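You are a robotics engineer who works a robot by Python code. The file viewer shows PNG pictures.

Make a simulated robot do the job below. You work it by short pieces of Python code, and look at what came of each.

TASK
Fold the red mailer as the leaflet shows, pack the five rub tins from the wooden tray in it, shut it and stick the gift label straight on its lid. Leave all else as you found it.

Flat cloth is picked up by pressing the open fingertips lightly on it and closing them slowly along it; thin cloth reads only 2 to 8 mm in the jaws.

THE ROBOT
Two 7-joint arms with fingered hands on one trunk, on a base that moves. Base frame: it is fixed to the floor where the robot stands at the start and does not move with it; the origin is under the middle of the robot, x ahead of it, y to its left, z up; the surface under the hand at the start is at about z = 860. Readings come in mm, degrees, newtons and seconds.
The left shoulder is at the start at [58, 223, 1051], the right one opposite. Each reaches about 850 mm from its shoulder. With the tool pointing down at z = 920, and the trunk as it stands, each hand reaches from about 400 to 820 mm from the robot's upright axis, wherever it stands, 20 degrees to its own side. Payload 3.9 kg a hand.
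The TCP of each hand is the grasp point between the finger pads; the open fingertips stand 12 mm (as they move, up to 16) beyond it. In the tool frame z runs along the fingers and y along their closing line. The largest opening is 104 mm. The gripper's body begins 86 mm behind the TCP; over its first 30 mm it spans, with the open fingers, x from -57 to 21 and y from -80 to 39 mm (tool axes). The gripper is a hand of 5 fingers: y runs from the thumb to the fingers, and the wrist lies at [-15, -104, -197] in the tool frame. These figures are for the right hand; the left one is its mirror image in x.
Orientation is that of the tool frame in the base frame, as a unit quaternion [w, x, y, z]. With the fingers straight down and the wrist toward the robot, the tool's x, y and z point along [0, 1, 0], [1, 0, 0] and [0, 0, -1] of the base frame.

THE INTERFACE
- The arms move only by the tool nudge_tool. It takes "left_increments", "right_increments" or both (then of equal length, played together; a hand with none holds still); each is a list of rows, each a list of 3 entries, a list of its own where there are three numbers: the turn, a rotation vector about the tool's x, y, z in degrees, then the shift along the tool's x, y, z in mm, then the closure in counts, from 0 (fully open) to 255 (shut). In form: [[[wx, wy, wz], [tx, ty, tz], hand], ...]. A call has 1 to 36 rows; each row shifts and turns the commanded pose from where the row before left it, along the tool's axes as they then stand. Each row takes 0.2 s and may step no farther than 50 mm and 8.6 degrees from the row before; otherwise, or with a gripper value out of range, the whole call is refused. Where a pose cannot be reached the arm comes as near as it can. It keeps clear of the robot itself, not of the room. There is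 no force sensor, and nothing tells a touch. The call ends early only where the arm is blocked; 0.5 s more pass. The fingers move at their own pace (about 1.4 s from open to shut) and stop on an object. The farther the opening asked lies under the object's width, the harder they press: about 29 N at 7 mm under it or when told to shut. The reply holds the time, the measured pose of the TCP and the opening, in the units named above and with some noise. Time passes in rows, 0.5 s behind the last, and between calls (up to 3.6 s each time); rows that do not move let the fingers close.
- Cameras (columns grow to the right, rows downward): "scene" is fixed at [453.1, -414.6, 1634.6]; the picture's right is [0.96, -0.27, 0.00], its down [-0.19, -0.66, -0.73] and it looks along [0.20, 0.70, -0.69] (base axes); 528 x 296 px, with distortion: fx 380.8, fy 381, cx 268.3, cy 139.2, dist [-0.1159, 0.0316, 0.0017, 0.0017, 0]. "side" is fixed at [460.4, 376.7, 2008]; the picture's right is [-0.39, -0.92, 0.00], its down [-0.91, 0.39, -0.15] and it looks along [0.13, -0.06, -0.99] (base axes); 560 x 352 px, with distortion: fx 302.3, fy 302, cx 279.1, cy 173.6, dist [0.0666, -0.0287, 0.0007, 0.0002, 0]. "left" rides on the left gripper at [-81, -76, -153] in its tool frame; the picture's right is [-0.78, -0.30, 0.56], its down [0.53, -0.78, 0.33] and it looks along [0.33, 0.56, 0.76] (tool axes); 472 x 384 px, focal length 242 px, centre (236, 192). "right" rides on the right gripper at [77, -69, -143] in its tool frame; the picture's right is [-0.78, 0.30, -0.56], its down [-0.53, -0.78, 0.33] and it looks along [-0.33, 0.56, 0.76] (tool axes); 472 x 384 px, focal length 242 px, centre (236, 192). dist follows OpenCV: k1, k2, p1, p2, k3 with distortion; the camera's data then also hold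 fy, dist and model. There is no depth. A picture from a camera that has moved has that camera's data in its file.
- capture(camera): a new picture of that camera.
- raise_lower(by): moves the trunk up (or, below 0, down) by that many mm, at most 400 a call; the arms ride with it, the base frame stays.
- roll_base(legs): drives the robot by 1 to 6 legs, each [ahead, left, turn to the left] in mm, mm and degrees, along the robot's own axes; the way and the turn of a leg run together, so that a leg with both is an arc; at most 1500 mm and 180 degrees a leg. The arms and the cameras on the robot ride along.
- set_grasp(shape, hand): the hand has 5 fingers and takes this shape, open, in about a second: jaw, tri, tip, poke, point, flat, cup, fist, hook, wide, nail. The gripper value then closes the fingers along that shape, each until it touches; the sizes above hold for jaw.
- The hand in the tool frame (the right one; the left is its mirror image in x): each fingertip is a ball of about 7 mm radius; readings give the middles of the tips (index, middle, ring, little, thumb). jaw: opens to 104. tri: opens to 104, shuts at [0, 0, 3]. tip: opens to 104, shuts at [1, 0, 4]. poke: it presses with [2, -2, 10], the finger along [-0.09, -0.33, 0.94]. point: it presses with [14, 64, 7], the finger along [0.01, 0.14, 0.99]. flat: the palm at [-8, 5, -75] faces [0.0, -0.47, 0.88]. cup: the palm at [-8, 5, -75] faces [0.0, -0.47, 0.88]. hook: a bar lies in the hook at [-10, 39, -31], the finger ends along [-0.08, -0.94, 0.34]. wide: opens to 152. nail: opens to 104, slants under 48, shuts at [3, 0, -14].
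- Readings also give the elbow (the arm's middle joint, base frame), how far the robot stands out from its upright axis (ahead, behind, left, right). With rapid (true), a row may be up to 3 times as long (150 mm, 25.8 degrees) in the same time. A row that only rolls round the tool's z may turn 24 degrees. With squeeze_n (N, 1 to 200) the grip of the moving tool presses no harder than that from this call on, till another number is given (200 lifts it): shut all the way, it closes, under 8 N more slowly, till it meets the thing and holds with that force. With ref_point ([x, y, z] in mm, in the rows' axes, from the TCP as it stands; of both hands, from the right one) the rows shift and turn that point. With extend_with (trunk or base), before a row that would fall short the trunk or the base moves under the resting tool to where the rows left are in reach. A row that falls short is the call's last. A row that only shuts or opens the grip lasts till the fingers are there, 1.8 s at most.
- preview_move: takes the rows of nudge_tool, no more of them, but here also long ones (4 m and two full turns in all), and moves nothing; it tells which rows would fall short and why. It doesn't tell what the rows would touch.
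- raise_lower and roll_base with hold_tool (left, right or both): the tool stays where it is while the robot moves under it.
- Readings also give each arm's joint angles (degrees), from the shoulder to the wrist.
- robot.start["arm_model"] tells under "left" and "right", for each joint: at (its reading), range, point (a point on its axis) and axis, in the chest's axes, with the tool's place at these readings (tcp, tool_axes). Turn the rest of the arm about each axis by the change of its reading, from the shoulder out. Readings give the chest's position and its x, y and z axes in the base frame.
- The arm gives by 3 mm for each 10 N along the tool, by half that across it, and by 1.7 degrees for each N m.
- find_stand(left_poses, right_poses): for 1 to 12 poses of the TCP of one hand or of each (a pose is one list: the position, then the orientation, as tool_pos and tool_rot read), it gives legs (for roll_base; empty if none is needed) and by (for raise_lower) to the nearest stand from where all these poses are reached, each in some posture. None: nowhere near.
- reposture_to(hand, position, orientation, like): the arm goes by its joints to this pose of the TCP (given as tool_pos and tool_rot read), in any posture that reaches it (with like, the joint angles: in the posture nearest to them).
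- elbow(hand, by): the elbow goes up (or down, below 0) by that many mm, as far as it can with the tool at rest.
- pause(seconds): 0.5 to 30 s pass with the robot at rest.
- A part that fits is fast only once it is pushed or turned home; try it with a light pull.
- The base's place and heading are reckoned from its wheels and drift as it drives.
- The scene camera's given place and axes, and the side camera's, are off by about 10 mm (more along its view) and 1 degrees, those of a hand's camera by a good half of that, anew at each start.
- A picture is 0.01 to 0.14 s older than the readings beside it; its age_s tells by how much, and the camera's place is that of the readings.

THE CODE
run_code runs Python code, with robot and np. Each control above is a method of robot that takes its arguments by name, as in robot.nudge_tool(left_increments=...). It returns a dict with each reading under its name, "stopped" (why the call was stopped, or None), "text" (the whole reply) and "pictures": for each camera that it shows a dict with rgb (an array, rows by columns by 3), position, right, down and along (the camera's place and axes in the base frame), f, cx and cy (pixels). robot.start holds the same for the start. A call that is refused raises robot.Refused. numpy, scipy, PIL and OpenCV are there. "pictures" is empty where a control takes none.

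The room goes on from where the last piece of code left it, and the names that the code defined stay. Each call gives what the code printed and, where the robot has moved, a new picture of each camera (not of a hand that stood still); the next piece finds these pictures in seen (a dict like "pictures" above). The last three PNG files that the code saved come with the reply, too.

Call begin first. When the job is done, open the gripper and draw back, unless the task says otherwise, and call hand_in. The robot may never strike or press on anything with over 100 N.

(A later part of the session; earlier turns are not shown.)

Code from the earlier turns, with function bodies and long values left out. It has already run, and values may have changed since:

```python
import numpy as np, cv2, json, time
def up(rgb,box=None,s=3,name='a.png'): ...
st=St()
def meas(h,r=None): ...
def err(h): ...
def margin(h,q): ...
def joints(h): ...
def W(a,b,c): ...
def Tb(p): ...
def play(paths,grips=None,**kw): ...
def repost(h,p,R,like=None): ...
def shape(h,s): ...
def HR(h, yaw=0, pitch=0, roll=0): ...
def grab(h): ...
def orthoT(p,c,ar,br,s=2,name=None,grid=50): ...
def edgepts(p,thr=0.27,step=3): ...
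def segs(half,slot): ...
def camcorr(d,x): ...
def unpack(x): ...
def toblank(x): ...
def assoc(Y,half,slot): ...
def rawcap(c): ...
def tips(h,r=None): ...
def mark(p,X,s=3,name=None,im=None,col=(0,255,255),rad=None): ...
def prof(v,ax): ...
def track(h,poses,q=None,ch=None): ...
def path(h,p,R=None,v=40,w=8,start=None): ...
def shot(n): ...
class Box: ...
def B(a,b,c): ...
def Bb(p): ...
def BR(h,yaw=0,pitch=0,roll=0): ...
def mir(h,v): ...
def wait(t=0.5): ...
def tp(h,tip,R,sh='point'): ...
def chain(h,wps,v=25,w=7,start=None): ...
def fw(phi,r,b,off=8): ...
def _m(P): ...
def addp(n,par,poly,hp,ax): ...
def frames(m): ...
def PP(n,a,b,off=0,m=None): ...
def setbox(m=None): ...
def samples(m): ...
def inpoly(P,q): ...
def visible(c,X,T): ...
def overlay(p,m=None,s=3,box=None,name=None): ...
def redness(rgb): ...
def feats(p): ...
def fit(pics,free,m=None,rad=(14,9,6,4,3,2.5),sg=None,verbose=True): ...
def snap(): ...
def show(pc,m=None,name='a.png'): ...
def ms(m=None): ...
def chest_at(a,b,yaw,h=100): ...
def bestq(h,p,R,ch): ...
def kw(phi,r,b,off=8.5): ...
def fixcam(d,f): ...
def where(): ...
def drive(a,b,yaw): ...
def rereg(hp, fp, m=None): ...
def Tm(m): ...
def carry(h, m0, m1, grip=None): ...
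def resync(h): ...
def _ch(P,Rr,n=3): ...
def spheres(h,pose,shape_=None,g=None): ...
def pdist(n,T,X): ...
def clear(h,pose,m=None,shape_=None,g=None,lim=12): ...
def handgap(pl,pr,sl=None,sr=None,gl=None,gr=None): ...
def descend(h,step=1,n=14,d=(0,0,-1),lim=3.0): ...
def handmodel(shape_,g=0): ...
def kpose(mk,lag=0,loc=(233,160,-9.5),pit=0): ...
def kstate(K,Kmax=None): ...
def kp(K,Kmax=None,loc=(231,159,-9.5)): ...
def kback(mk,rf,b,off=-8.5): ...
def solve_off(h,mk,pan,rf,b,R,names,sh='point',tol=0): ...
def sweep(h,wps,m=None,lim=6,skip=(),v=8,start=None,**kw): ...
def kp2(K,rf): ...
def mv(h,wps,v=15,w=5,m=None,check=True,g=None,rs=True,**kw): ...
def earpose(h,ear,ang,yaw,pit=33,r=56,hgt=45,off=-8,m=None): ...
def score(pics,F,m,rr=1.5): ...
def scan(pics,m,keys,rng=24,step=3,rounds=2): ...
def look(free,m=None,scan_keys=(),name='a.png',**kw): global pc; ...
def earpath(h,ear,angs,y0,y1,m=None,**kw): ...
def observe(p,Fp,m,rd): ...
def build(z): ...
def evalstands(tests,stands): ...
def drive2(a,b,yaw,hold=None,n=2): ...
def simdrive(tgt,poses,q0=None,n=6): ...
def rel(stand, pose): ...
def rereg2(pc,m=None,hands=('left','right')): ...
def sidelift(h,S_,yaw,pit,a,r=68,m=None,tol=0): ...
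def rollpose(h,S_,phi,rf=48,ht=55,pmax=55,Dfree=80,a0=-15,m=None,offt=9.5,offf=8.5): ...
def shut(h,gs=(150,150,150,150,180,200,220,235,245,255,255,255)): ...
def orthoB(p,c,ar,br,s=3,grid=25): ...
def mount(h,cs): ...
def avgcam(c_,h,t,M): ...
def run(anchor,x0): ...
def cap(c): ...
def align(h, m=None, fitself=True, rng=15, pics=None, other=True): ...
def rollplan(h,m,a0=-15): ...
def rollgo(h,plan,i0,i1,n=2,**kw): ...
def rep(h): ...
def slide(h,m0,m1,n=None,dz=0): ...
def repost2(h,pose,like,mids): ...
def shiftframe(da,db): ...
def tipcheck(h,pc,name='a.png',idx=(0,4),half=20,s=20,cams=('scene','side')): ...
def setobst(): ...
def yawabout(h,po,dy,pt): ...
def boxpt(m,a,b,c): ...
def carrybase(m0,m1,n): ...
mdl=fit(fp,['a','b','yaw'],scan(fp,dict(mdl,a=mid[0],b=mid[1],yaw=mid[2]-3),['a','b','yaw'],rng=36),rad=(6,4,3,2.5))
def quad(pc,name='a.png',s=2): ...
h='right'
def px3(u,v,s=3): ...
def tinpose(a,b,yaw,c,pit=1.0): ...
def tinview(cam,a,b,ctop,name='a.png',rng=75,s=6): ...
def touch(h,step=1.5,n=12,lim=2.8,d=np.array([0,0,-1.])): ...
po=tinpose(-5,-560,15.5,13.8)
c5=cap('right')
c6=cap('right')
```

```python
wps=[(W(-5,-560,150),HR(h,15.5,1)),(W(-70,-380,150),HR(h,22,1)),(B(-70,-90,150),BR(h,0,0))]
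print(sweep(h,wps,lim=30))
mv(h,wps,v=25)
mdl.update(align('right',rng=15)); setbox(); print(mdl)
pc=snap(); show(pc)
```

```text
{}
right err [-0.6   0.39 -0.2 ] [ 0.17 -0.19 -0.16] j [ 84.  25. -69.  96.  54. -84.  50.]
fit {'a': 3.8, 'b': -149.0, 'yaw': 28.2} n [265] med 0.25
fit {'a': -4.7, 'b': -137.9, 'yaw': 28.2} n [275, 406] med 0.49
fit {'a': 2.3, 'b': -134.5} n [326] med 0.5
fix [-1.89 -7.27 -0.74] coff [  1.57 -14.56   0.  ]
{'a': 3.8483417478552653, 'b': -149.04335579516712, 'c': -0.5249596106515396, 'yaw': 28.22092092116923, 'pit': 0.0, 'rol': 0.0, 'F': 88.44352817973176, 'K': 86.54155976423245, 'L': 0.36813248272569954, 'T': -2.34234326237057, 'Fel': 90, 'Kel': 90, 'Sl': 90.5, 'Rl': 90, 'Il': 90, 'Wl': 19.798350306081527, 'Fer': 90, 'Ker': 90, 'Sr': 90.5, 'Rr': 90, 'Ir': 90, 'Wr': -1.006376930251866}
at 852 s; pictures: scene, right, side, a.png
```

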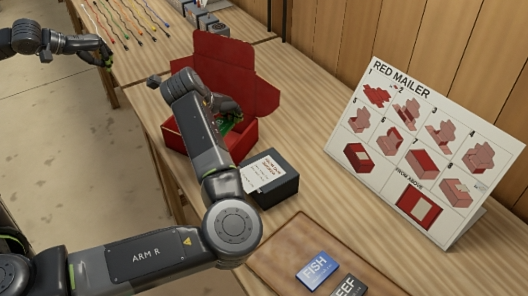

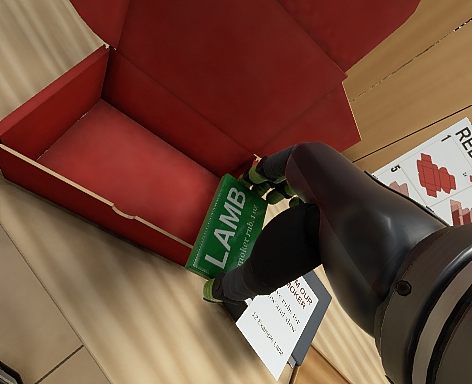

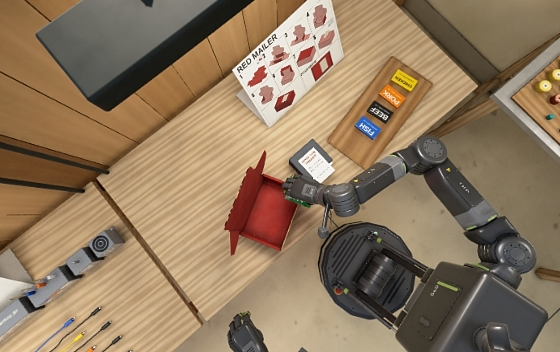

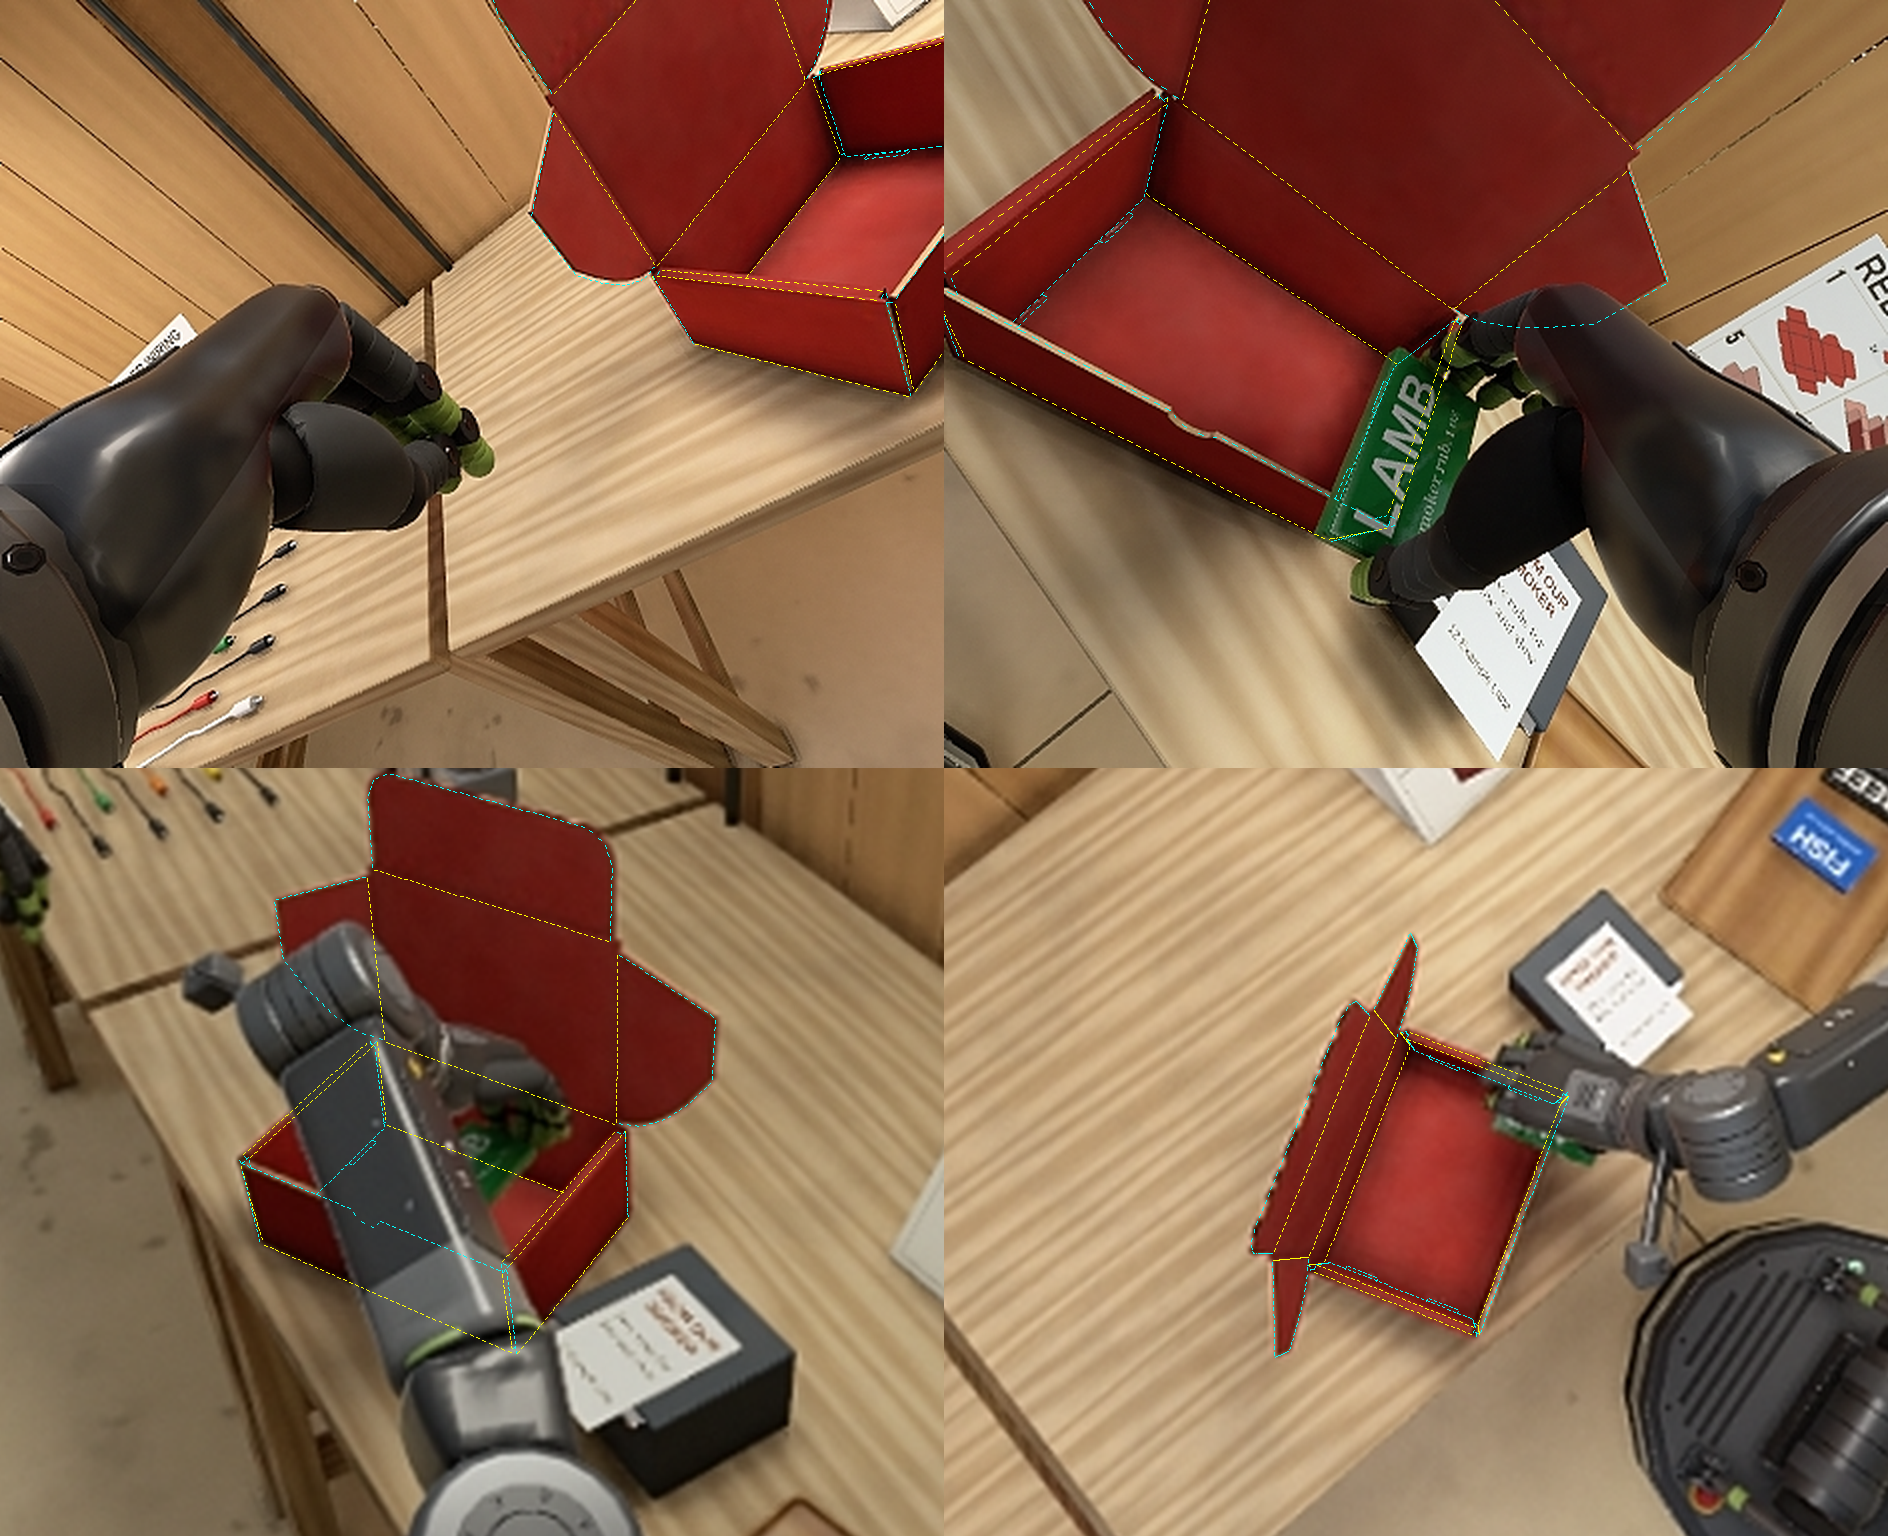

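```python
for b in (58,4,-44,-50):
  for a in (-4,0):
    for pit in (0,1,4):
        print(b,a,pit,clear(h,(B(a,b,14),BR(h,0,pit)),g=10,lim=14))
print([ (t-meas(h)[0])@meas(h)[1] for t in tips(h)])
```

```text
58 -4 0 {'base': (2.1, 29), 'F': (4.5, 9), 'table': (5.0, 29)}
58 -4 1 {'base': (2.6, 9), 'F': (4.5, 9), 'table': (5.4, 9)}
58 -4 4 {'base': (-0.5, 9), 'F': (4.6, 9), 'table': (2.4, 9)}
58 0 0 {'base': (2.1, 29), 'F': (8.5, 9), 'K': (10.2, 29), 'table': (5.0, 29)}
58 0 1 {'base': (2.6, 9), 'F': (8.5, 9), 'K': (10.2, 29), 'table': (5.4, 9)}
58 0 4 {'base': (-0.5, 9), 'F': (8.6, 9), 'K': (10.3, 29), 'table': (2.4, 9)}
4 -4 0 {'base': (2.1, 29), 'F': (4.5, 9), 'table': (5.0, 29)}
4 -4 1 {'base': (2.6, 9), 'F': (4.5, 9), 'table': (5.4, 9)}
4 -4 4 {'base': (-0.5, 9), 'F': (4.6, 9), 'table': (2.4, 9)}
4 0 0 {'base': (2.1, 29), 'F': (8.5, 9), 'K': (10.2, 29), 'table': (5.0, 29)}
4 0 1 {'base': (2.6, 9), 'F': (8.5, 9), 'K': (10.2, 29), 'table': (5.4, 9)}
4 0 4 {'base': (-0.5, 9), 'F': (8.6, 9), 'K': (10.3, 29), 'table': (2.4, 9)}
-44 -4 0 {'base': (2.1, 29), 'F': (4.5, 9), 'Ker': (6.3, 42), 'Sr': (8.6, 42), 'Rr': (2.9, 41), 'Ir': (2.6, 42), 'table': (5.0, 29)}
-44 -4 1 {'base': (2.6, 9), 'F': (4.5, 9), 'Ker': (6.3, 42), 'Sr': (8.6, 42), 'Rr': (3.1, 41), 'Ir': (2.6, 42), 'table': (5.4, 9)}
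-44 -4 4 {'base': (-0.5, 9), 'F': (4.6, 9), 'Ker': (6.3, 42), 'Sr': (8.6, 42), 'Rr': (3.6, 42), 'Ir': (2.6, 42), 'table': (2.4, 9)}
-44 0 0 {'base': (2.1, 29), 'F': (8.5, 9), 'K': (10.2, 29), 'Ker': (6.3, 42), 'Sr': (8.6, 42), 'Rr': (2.9, 41), 'Ir': (2.6, 42), 'table': (5.0, 29)}
-44 0 1 {'base': (2.6, 9), 'F': (8.5, 9), 'K': (10.2, 29), 'Ker': (6.3, 42), 'Sr': (8.6, 42), 'Rr': (3.1, 41), 'Ir': (2.6, 42), 'table': (5.4, 9)}
-44 0 4 {'base': (-0.5, 9), 'F': (8.6, 9), 'K': (10.3, 29), 'Ker': (6.3, 42), 'Sr': (8.6, 42), 'Rr': (3.6, 42), 'Ir': (2.6, 42), 'table': (2.4, 9)}
-50 -4 0 {'base': (2.1, 29), 'F': (4.5, 9), 'Ker': (0.3, 42), 'Sr': (2.6, 42), 'Rr': (-2.6, 41), 'Ir': (-3.4, 42), 'table': (5.0, 29)}
-50 -4 1 {'base': (2.6, 9), 'F': (4.5, 9), 'Ker': (0.3, 42), 'Sr': (2.6, 42), 'Rr': (-2.3, 41), 'Ir': (-3.4, 42), 'table': (5.4, 9)}
-50 -4 4 {'base': (-0.5, 9), 'F': (4.6, 9), 'Ker': (0.3, 42), 'Sr': (2.6, 42), 'Rr': (-1.7, 42), 'Ir': (-3.4, 42), 'table': (2.4, 9)}
-50 0 0 {'base': (2.1, 29), 'F': (8.5, 9), 'K': (10.2, 29), 'Ker': (0.3, 42), 'Sr': (2.6, 42), 'Rr': (-2.6, 41), 'Ir': (-3.4, 42), 'table': (5.0, 29)}
-50 0 1 {'base': (2.6, 9), 'F': (8.5, 9), 'K': (10.2, 29), 'Ker': (0.3, 42), 'Sr': (2.6, 42), 'Rr': (-2.3, 41), 'Ir': (-3.4, 42), 'table': (5.4, 9)}
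-50 0 4 {'base': (-0.5, 9), 'F': (8.6, 9), 'K': (10.3, 29), 'Ker': (0.3, 42), 'Sr': (2.6, 42), 'Rr': (-1.7, 42), 'Ir': (-3.4, 42), 'table': (2.4, 9)}
[array([ 5.9, 52.7,  4.7]), array([-11.2,  52.1,   4.2]), array([-26.7,  52.2,   1. ]), array([-43.2,  49. , -16. ]), array([  1.2, -48.4,   3.7])]
at 852 s; pictures: none, as the robot has not moved
```

```python
def boxpose(b,c,a=-0.5): return (B(a,b+2,c),BR('right',0,1))
mv(h,[(B(-30,20,135),BR(h,0,1)),boxpose(30,105)],v=20)
c5=cap('right'); m=fit([c5],['a','b','yaw'],mdl,rad=(6,4,3,2.5)); overlay(c5,m,s=3,name='a.png'); print(Bb(meas(h)[0]))
```

```text
right err [-0.64 -0.94 -0.4 ] [-0.1   0.08 -0.13] j [ 83.   4. -74.  72.  46. -77.  51.]
fit {'a': 3.5, 'b': -145.1, 'yaw': 28.5} n [303] med 0.42
[ -1.62  31.8  104.6 ]
at 859 s; pictures: scene, right, side, a.png
```

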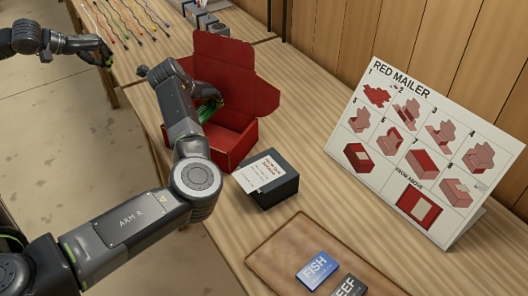

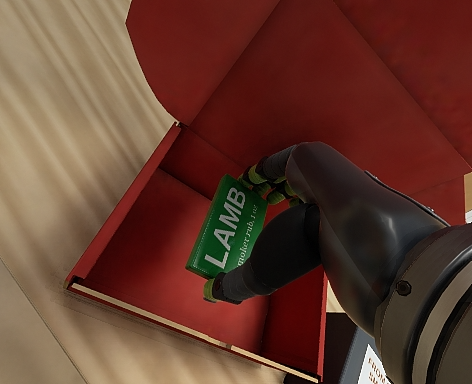

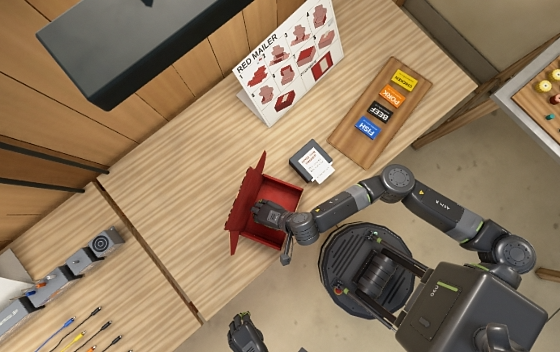

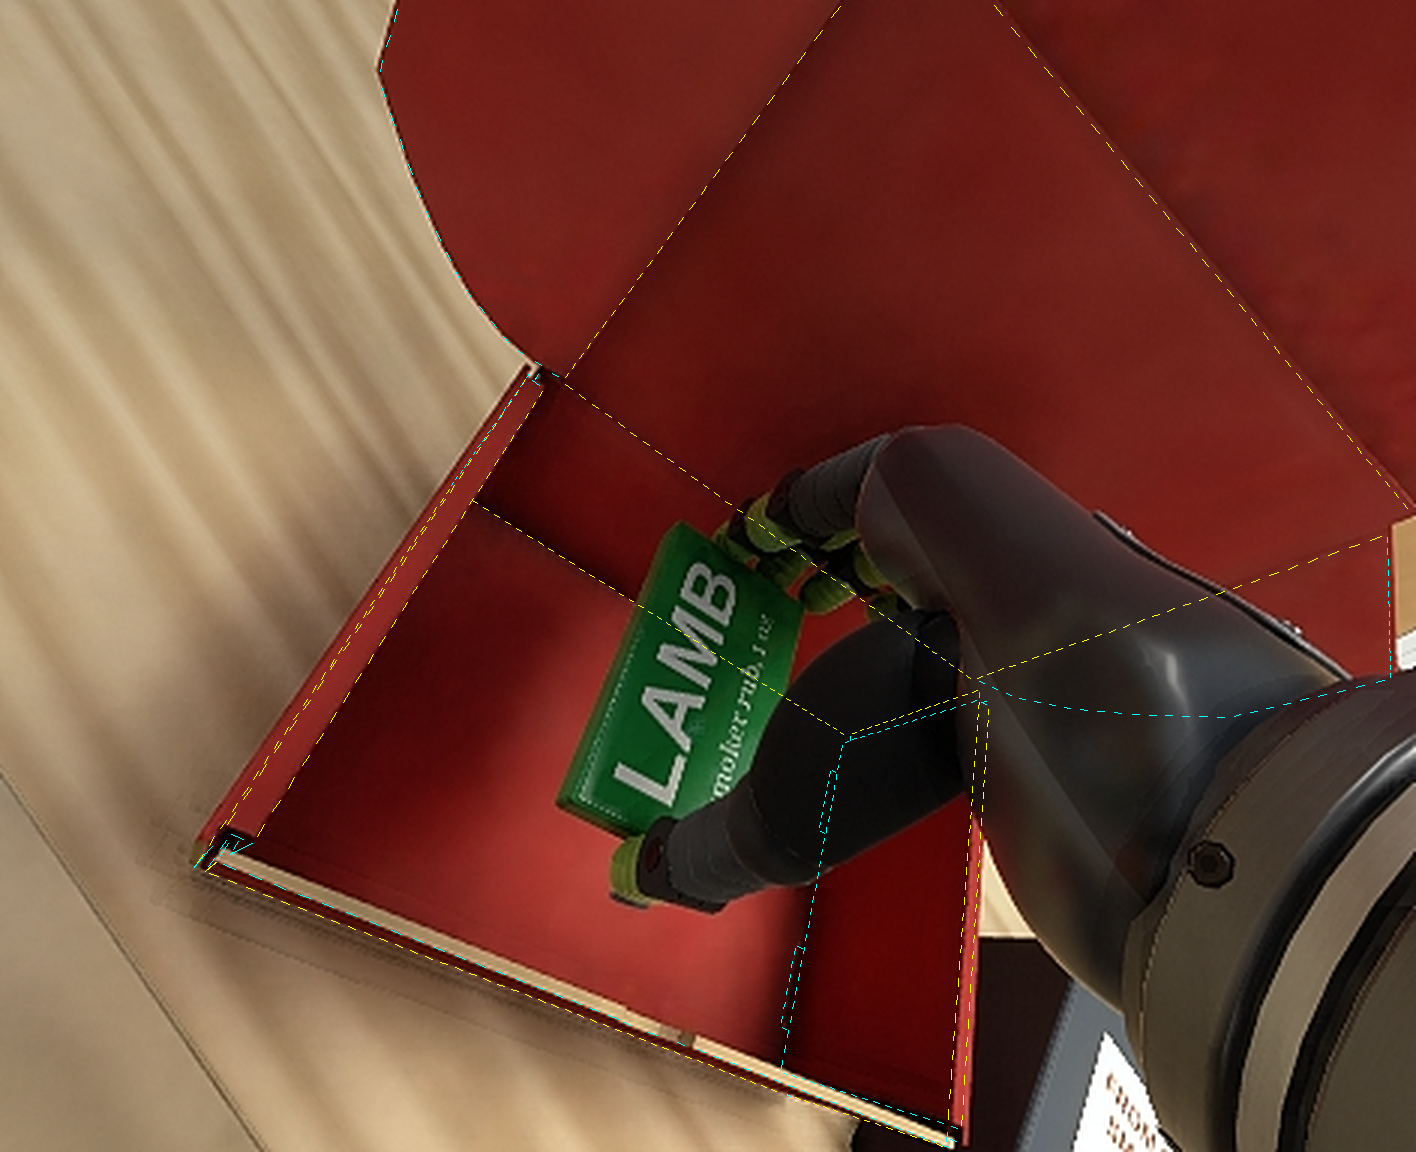

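```python
mdl.update(m); setbox()
mv(h,[boxpose(30,100),boxpose(30,24)],v=12)
lg=touch(h,n=8,step=1.7,lim=1.9)
c5=cap('right'); m=fit([c5],['a','b','yaw'],mdl,rad=(6,4,3,2.5)); overlay(c5,m,s=3,name='a.png'); rep(h)
```

```text
right err [-0.68 -0.29  0.3 ] [-0.21  0.12  0.15] j [ 76.   3. -78.  69.  41. -69.  53.]
[(24.3, -0.6), (22.6, 0.3), (20.9, 0.2), (19.2, 0.7), (17.5, 0.2), (15.8, 1.1), (14.1, 1.5), (12.4, 2.9)] rot err [-0.04 -0.07  0.15]
fit {'a': 2.2, 'b': -143.7, 'yaw': 28.5} n [220] med 0.49
right err [-0.1 -0.1  2.9] w 91.0 tips [[51.2, 38.1, 8.9], [51.3, 21.5, 10.3], [-48.5, 31.7, 8.8]]
at 870 s; pictures: scene, right, side, a.png
```

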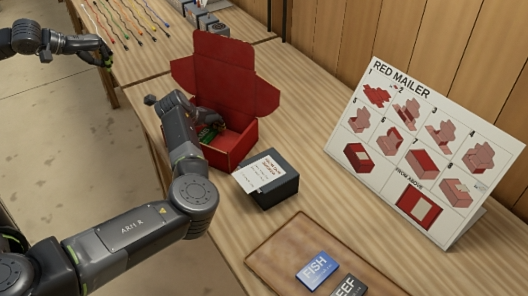

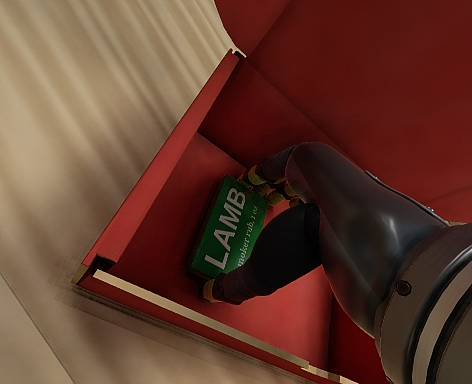

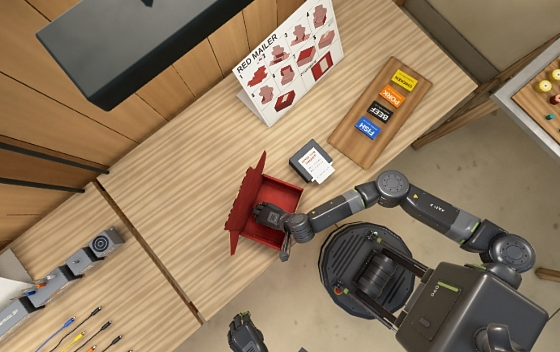

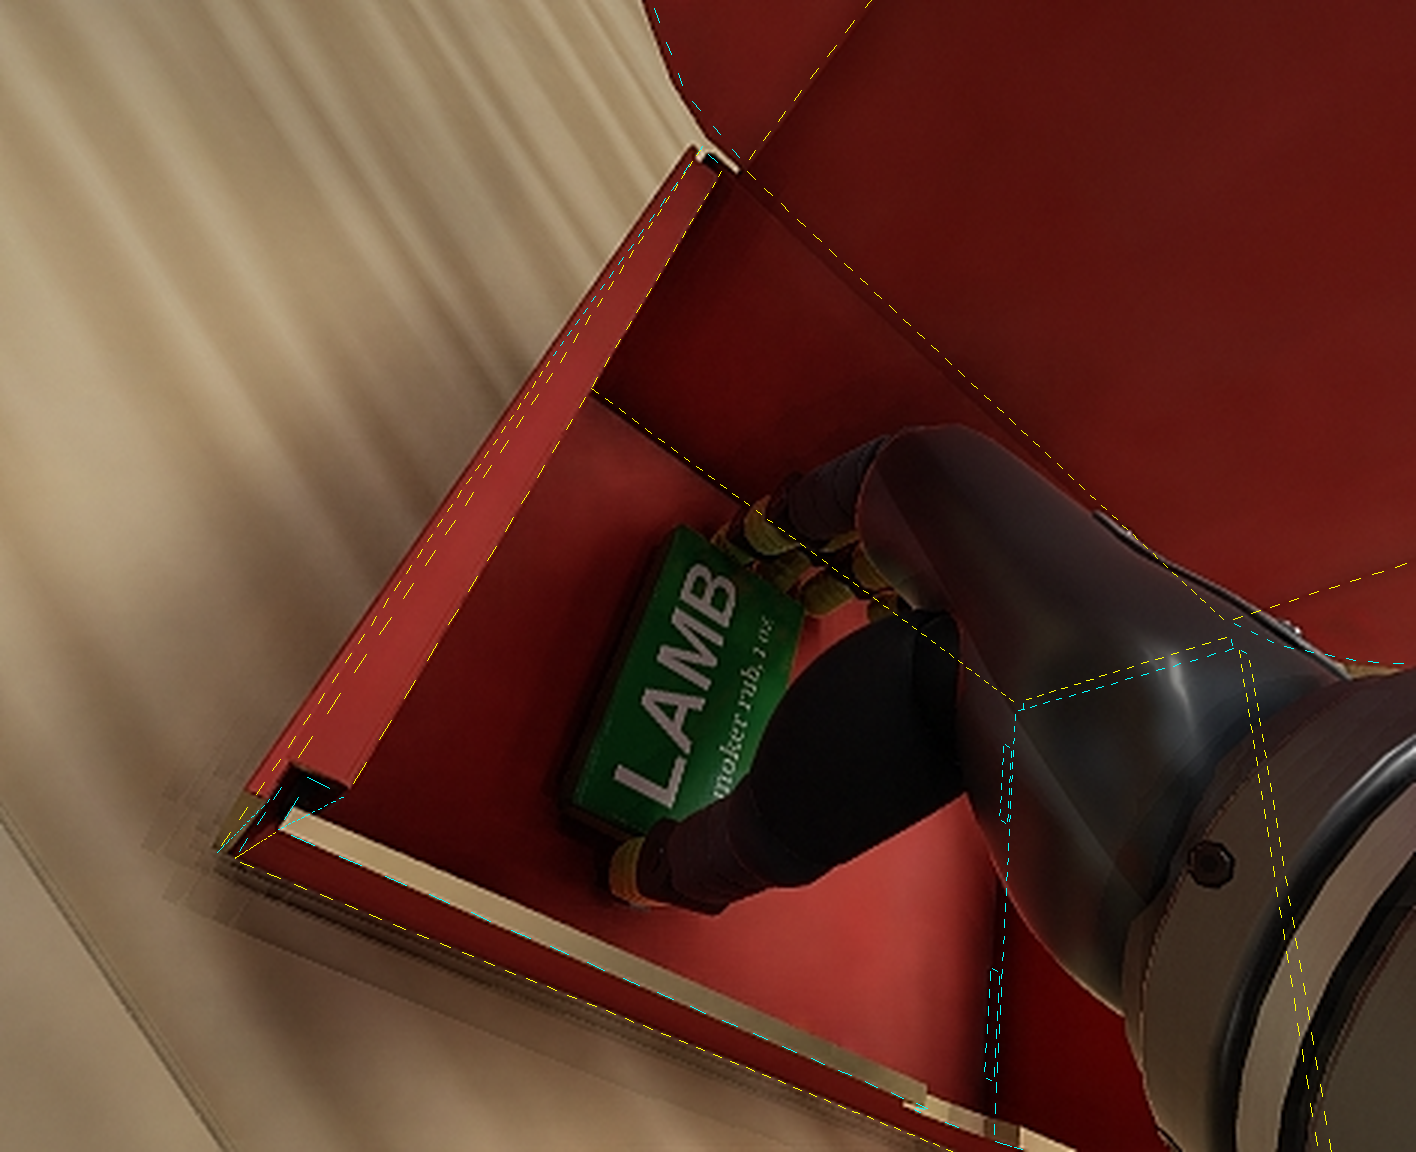

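```python
mdl.update(m); setbox()
p,R=st.cmd[h]; po=(p+[0,0,3],R)
play({h:[po]}); play({h:[po]*3},{h:[30,14,14]}); rep(h)
mv(h,[(po[0]+[0,0,92],R)],v=12,rs=False); c5=cap('right'); up(c5['rgb'],s=2,name='b.png')
def totray(a,b,yaw):
    mv(h,[(B(-30,10,135),BR(h,0,1)),(B(-70,-90,150),BR(h,0,1)),(W(-60,-400,150),HR(h,20,1)),tinpose(a,b,yaw,130)],v=35,g=0)
    mv(h,[tinpose(a,b,yaw,45)],v=20); c_=cap('right'); tinview(c_,a,b,12); return c_
c4=totray(9,-636,9)
```

```text
right err [0.1 0.5 0.3] w 95.4 tips [[52.5, 35.4, 9.6], [55.5, 19.3, 10.5], [-53.5, 30.5, 9.8]]
right err [1.32 0.51 0.4 ] [0.   0.03 0.15] j [ 83.   3. -74.  71.  46. -76.  51.]
right err [1.11 0.82 0.1 ] [ 0.19 -0.04 -0.04] j [ 70.  78. -60. 105.  68. -66.  33.]
right err [-0.99  0.42 -1.2 ] [ 0.25  0.06 -0.04] j [ 60.  78. -64. 104.  61. -54.  37.]
at 886 s; pictures: scene, right, side, b.png, a.png
```

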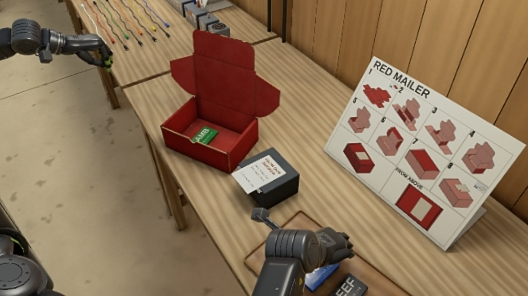

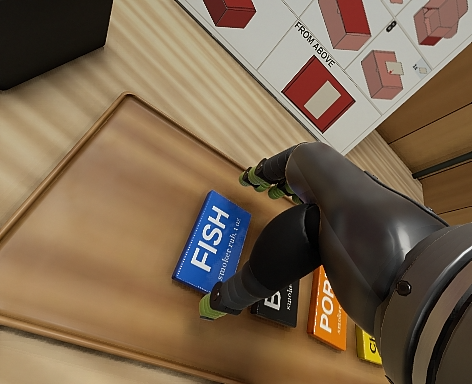

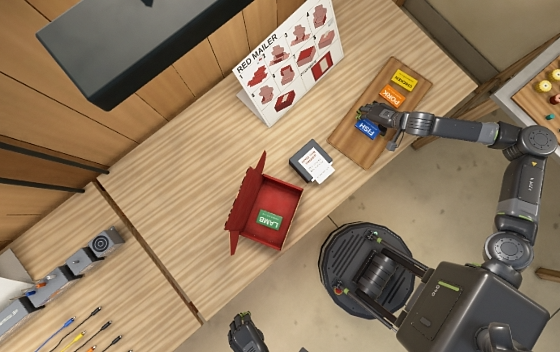

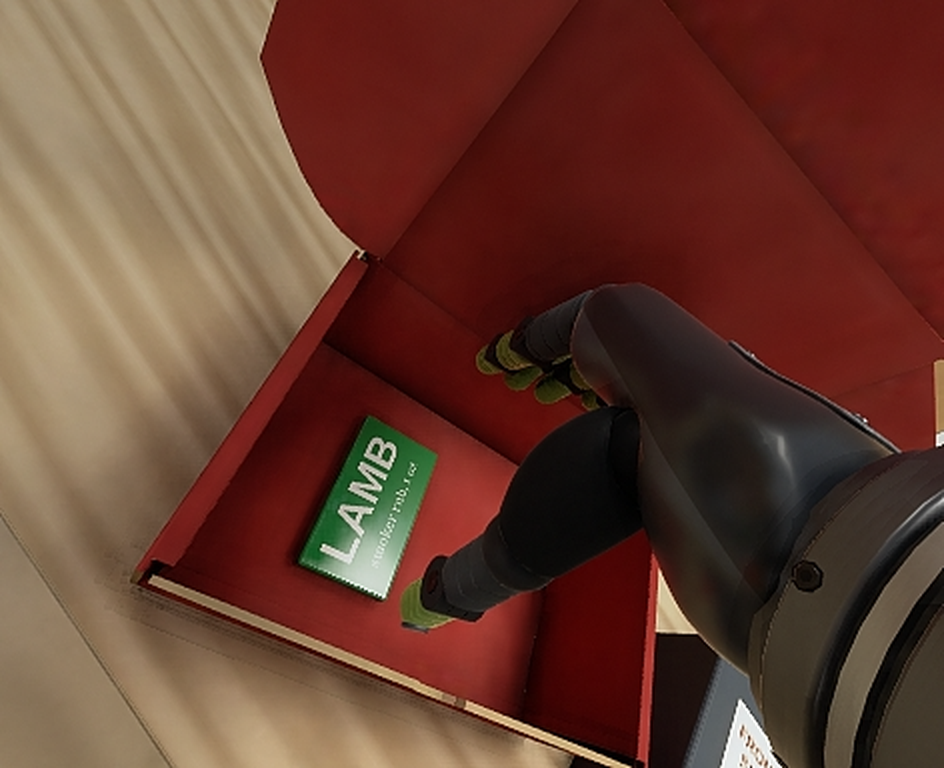

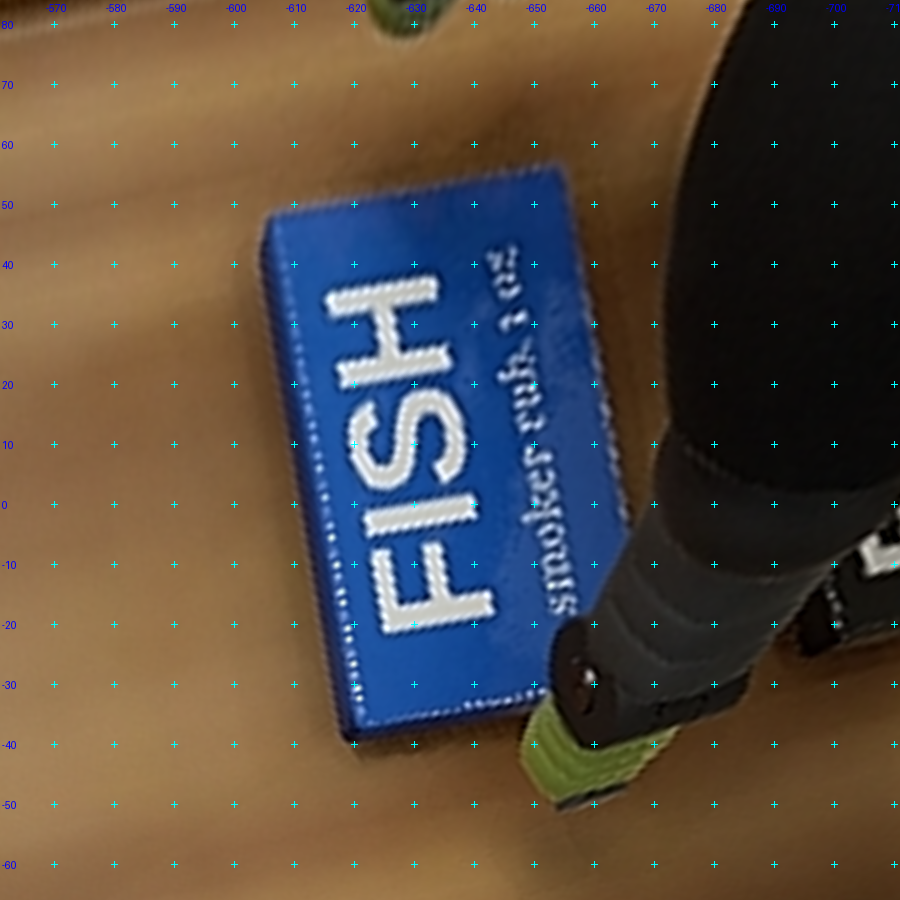

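```python
def pick(a,b,yaw):
    mv(h,[tinpose(a,b,yaw,40),tinpose(a,b,yaw,20)],v=8)
    lg=touch(h,n=8,step=1.7,lim=2.3)
    c0=np.mean([c+e for c,e in lg[-2:]]) if lg[-2][1]>1 else lg[-1][0]+lg[-1][1]
    print('floor',c0)
    po=tinpose(a,b,yaw,c0+.2); play({h:[po]})
    play({h:[po]*8},{h:[12,24,36,48,58,68,78,88]},squeeze_n=12); rep(h)
    mv(h,[tinpose(a,b,yaw,40)],v=5,rs=False); rep(h)
    c6=cap('right'); up(c6['rgb'],box=(130,130,330,360),s=4,name='b.png')
pick(9.7,-637.5,9.7)
```

```text
right err [0.21 1.95 0.7 ] [ 0.3   0.16 -0.07] j [ 58.  77. -65. 103.  58. -50.  38.]
[(18.3, -0.1), (16.6, 0.6), (14.9, 2.2), (13.2, 1.9), (11.5, 3.2)] rot err [ 0.26 -0.35 -0.07]
floor 14.899999999999999
right err [ 0.3 -0.7  0.5] w 91.1 tips [[-179.1, -446.5, 10.4], [-183.4, -463.6, 10.5], [-275.4, -420.2, 8.3]]
right err [0.81 1.85 0.2 ] [ 0.3   0.16 -0.13] j [ 59.  78. -63. 104.  61. -53.  37.]
right err [1.9 0.7 0.2] w 91.2 tips [[-176.8, -446.8, 34.0], [-181.8, -462.2, 35.2], [-273.2, -417.8, 33.0]]
at 899 s; pictures: scene, right, side, b.png
```

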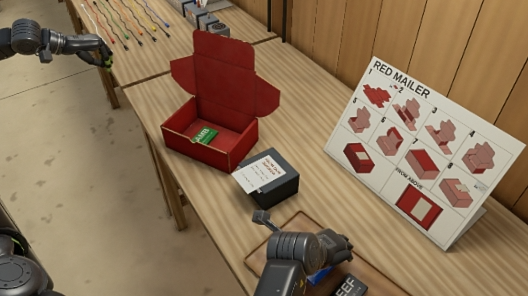

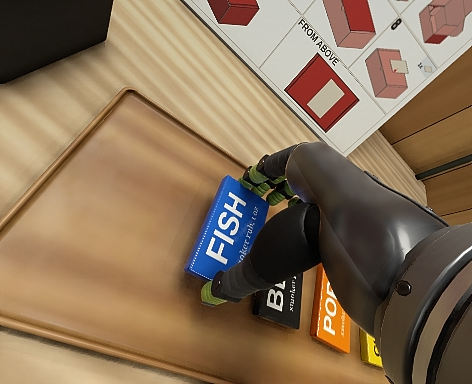

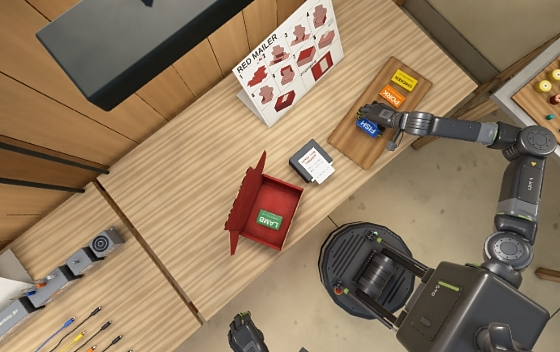

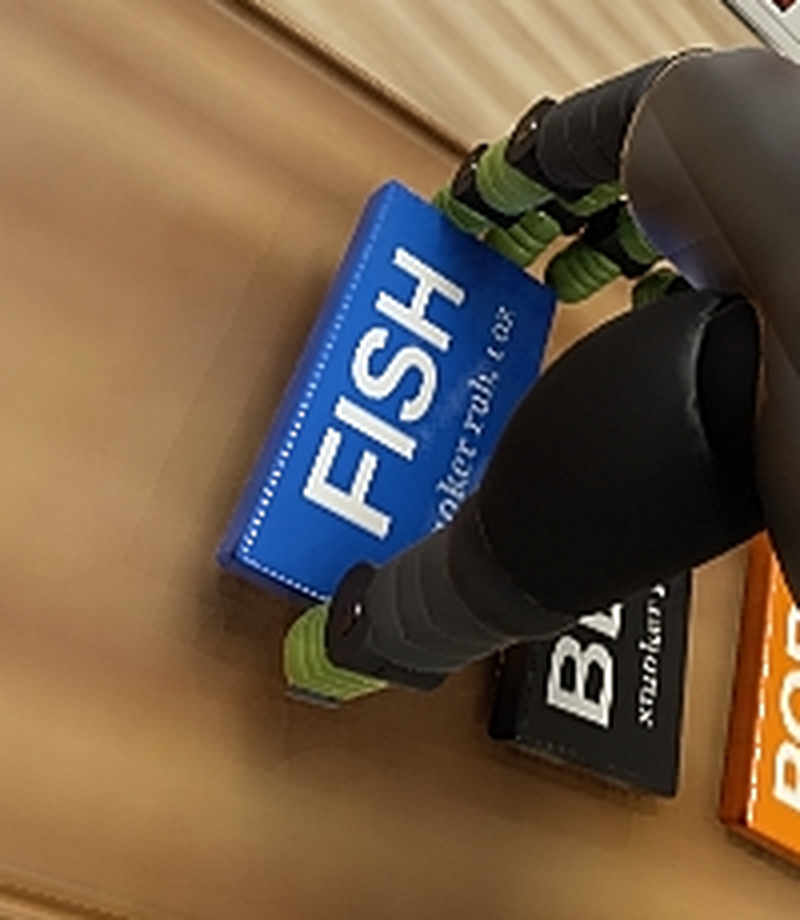

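```python
def tobox(a,b,yaw,bb,layer):
    mv(h,[tinpose(a,b,yaw,150),(W(-60,-400,150),HR(h,20,1)),(B(-70,-90,150),BR(h,0,1)),(B(-30,bb-5,135),BR(h,0,1)),boxpose(bb,105)],v=25)
    c_=cap('right'); m=fit([c_],['a','b','yaw'],mdl,rad=(6,4,3,2.5))
    assert np.hypot(m['a']-mdl['a'],m['b']-mdl['b'])<8
    assert st.last[h+'_opening']>85 if (h+'_opening') in st.last else True
    mdl.update(m); setbox()
    mv(h,[boxpose(bb,100),boxpose(bb,20+8.5*layer)],v=12)
    lg=touch(h,n=8,step=1.7,lim=1.9)
    c_=cap('right'); up(c_['rgb'],s=2,name='c.png')
    p,R=st.cmd[h]; po=(p+[0,0,min(lg[-1][1],3)],R)
    play({h:[po]}); play({h:[po]*3},{h:[30,14,14]}); rep(h)
    mv(h,[(np.r_[po[0][:2],B(0,0,105)[2]],R)],v=12,rs=False); c_=cap('right'); up(c_['rgb'],s=2,name='b.png')
print([k for k in st.last if 'right' in k])
tobox(9.7,-637.5,9.7,-27,0)
c4=totray(24,-716,13.5)
```

```text
['right_tool_pos', 'right_tool_rot', 'right_gripper_width', 'right_shape', 'right_fingertips', 'right_joint angles', 'right_elbow', "right joints allow a turn about the tool's z of"]
right err [0.29 1.99 1.  ] [ 0.04  0.14 -0.15] j [ 83.  11. -73.  74.  49. -75.  47.]
fit {'a': 3.4, 'b': -146.7, 'yaw': 28.3} n [270] med 0.54
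right err [0.02 0.16 1.4 ] [0.05 0.14 0.03] j [ 75.  11. -76.  73.  42. -67.  49.]
[(20.3, 0.8), (18.6, -0.1), (16.9, 0.6), (15.2, 1.3), (13.5, 0.4), (11.8, 1.8), (10.1, 3.4)] rot err [-0.02  0.29  0.13]
right err [ 0.4 -0.6  0.4] w 94.5 tips [[54.9, -19.5, 9.0], [57.3, -36.3, 9.5], [-57.5, -24.6, 8.5]]
right err [1.22 0.36 0.3 ] [-0.02  0.29  0.03] j [ 82.  11. -73.  75.  49. -75.  47.]
right err [-0.44 -1.68  1.3 ] [ 0.14 -0.31 -0.02] j [ 65.  83. -55.  93.  81. -60.  10.]
right err [0.26 0.12 0.6 ] [ 0.14 -0.31 -0.02] j [ 56.  82. -60.  92.  77. -46.  12.]
at 938 s; pictures: scene, right, side, c.png, b.png, a.png
```

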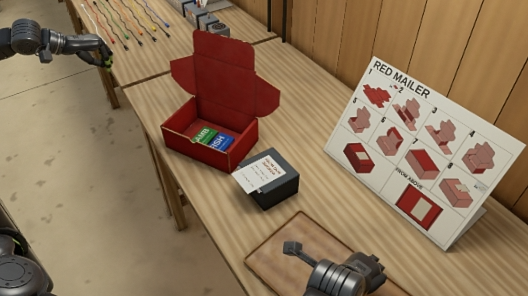

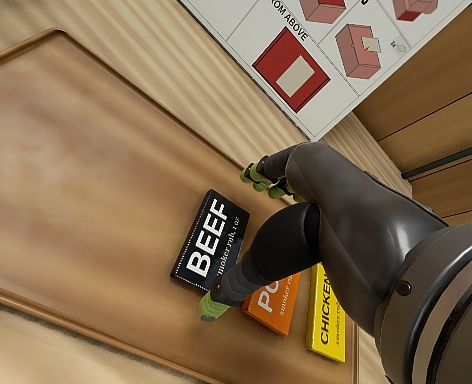

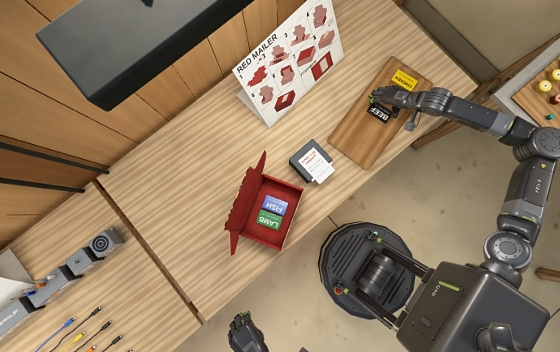

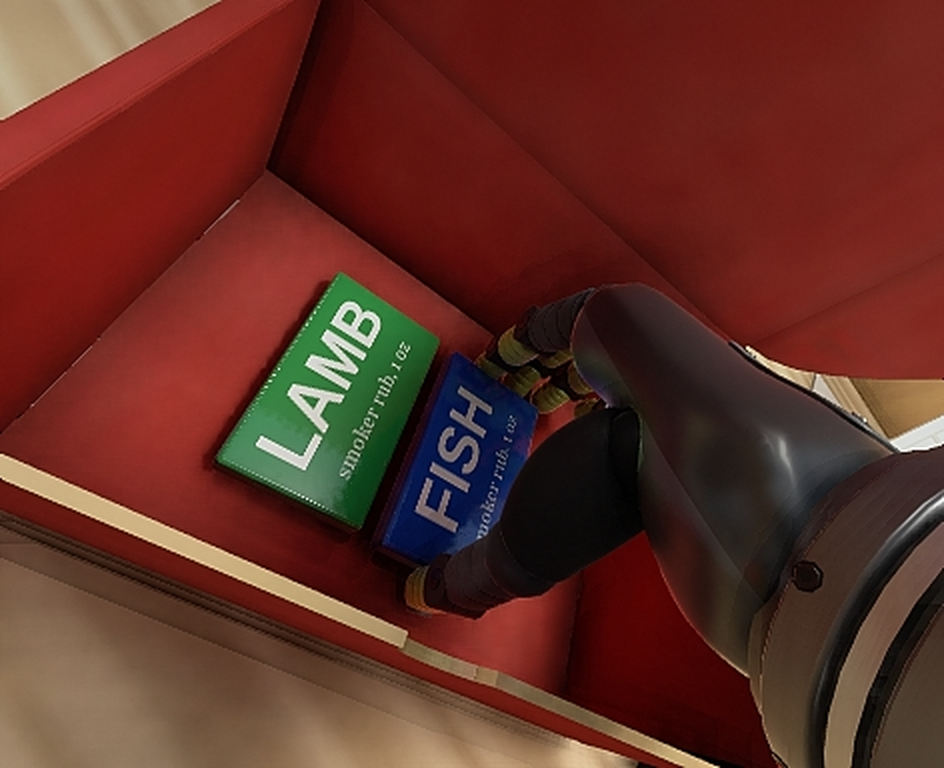

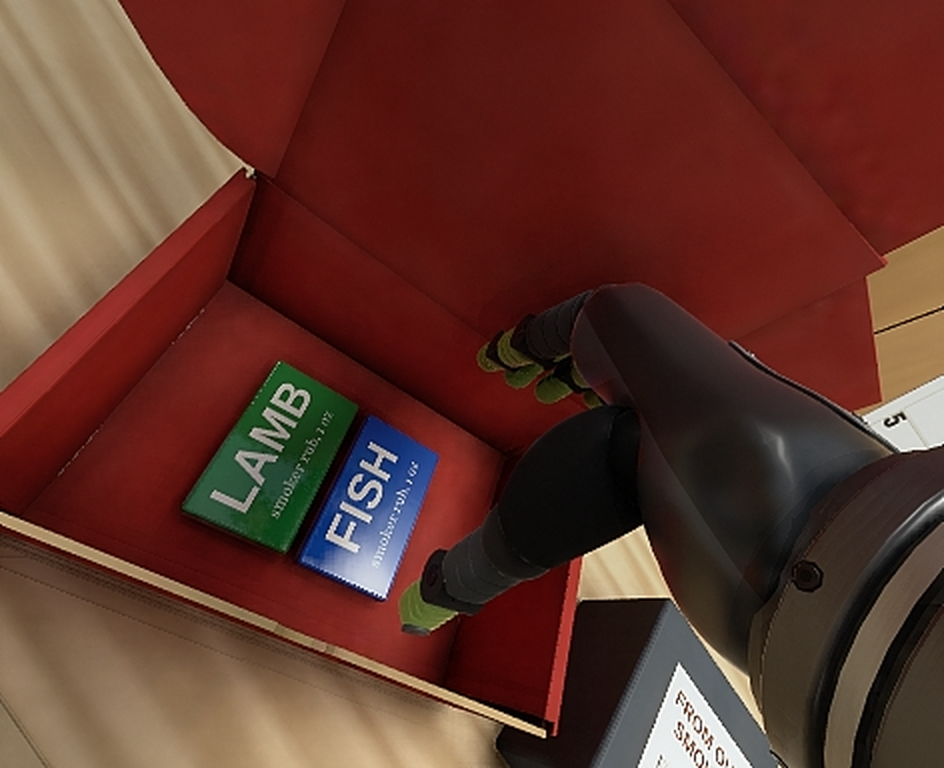

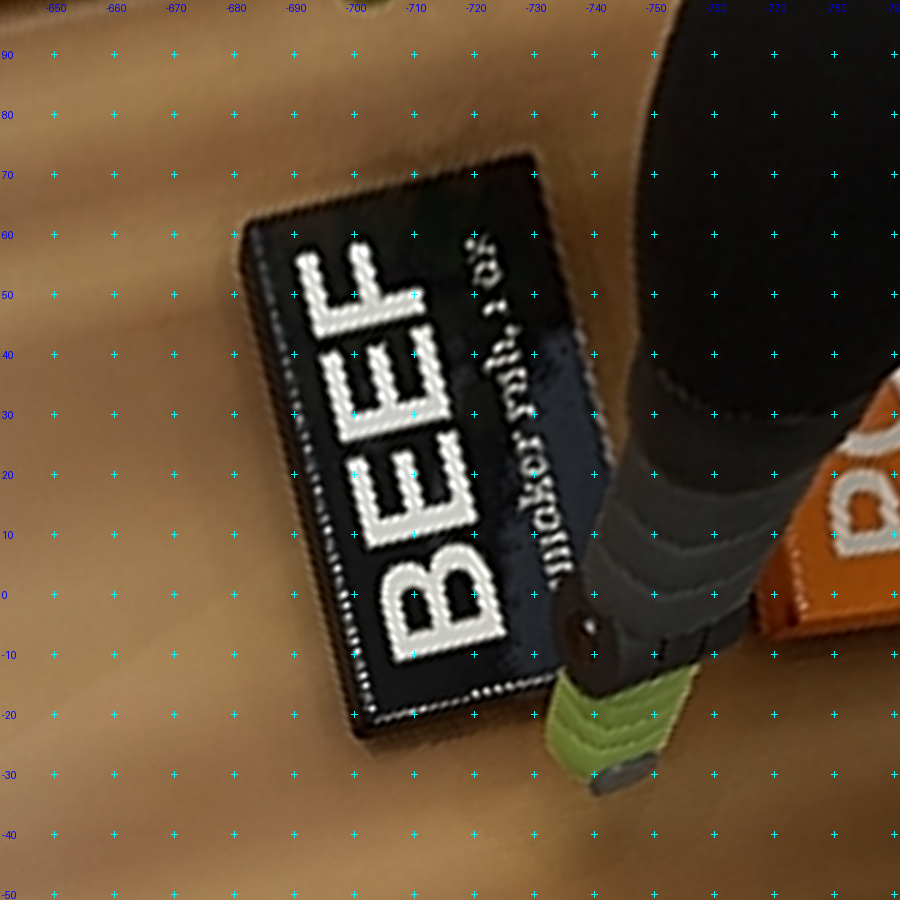

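```python
print([ ((t-meas(h)[0])@meas(h)[1]).round(1) for t in tips(h)])
pick(26,-716,13.3)
```

```text
[array([ 6.7, 58.4,  3.2]), array([-11.3,  59.8,   2.6]), array([-27.8,  59.9,   0.4]), array([-42.7,  56.6, -18.1]), array([  0.6, -58. ,   0.9])]
right err [ 0.35  0.01 -0.4 ] [ 0.04 -0.25  0.28] j [ 60.  82. -68.  91.  77. -42.  13.]
[(18.3, 1.4), (16.6, -0.6), (14.9, 0.1), (13.2, 1.3), (11.5, 3.1)] rot err [ 0.13 -0.56  0.28]
floor 14.55
right err [ 0.  -0.   1.5] w 91.0 tips [[-197.9, -517.4, 10.0], [-201.8, -533.1, 10.9], [-297.8, -497.0, 9.3]]
right err [ 1.25 -1.49 -0.4 ] [-0.06 -0.19  0.28] j [ 62.  82. -67.  91.  78. -45.  12.]
right err [-0.2 -1.9 -0.4] w 90.9 tips [[-198.2, -519.3, 33.5], [-202.0, -535.0, 34.5], [-296.7, -498.8, 32.5]]
at 951 s; pictures: scene, right, side, b.png
```

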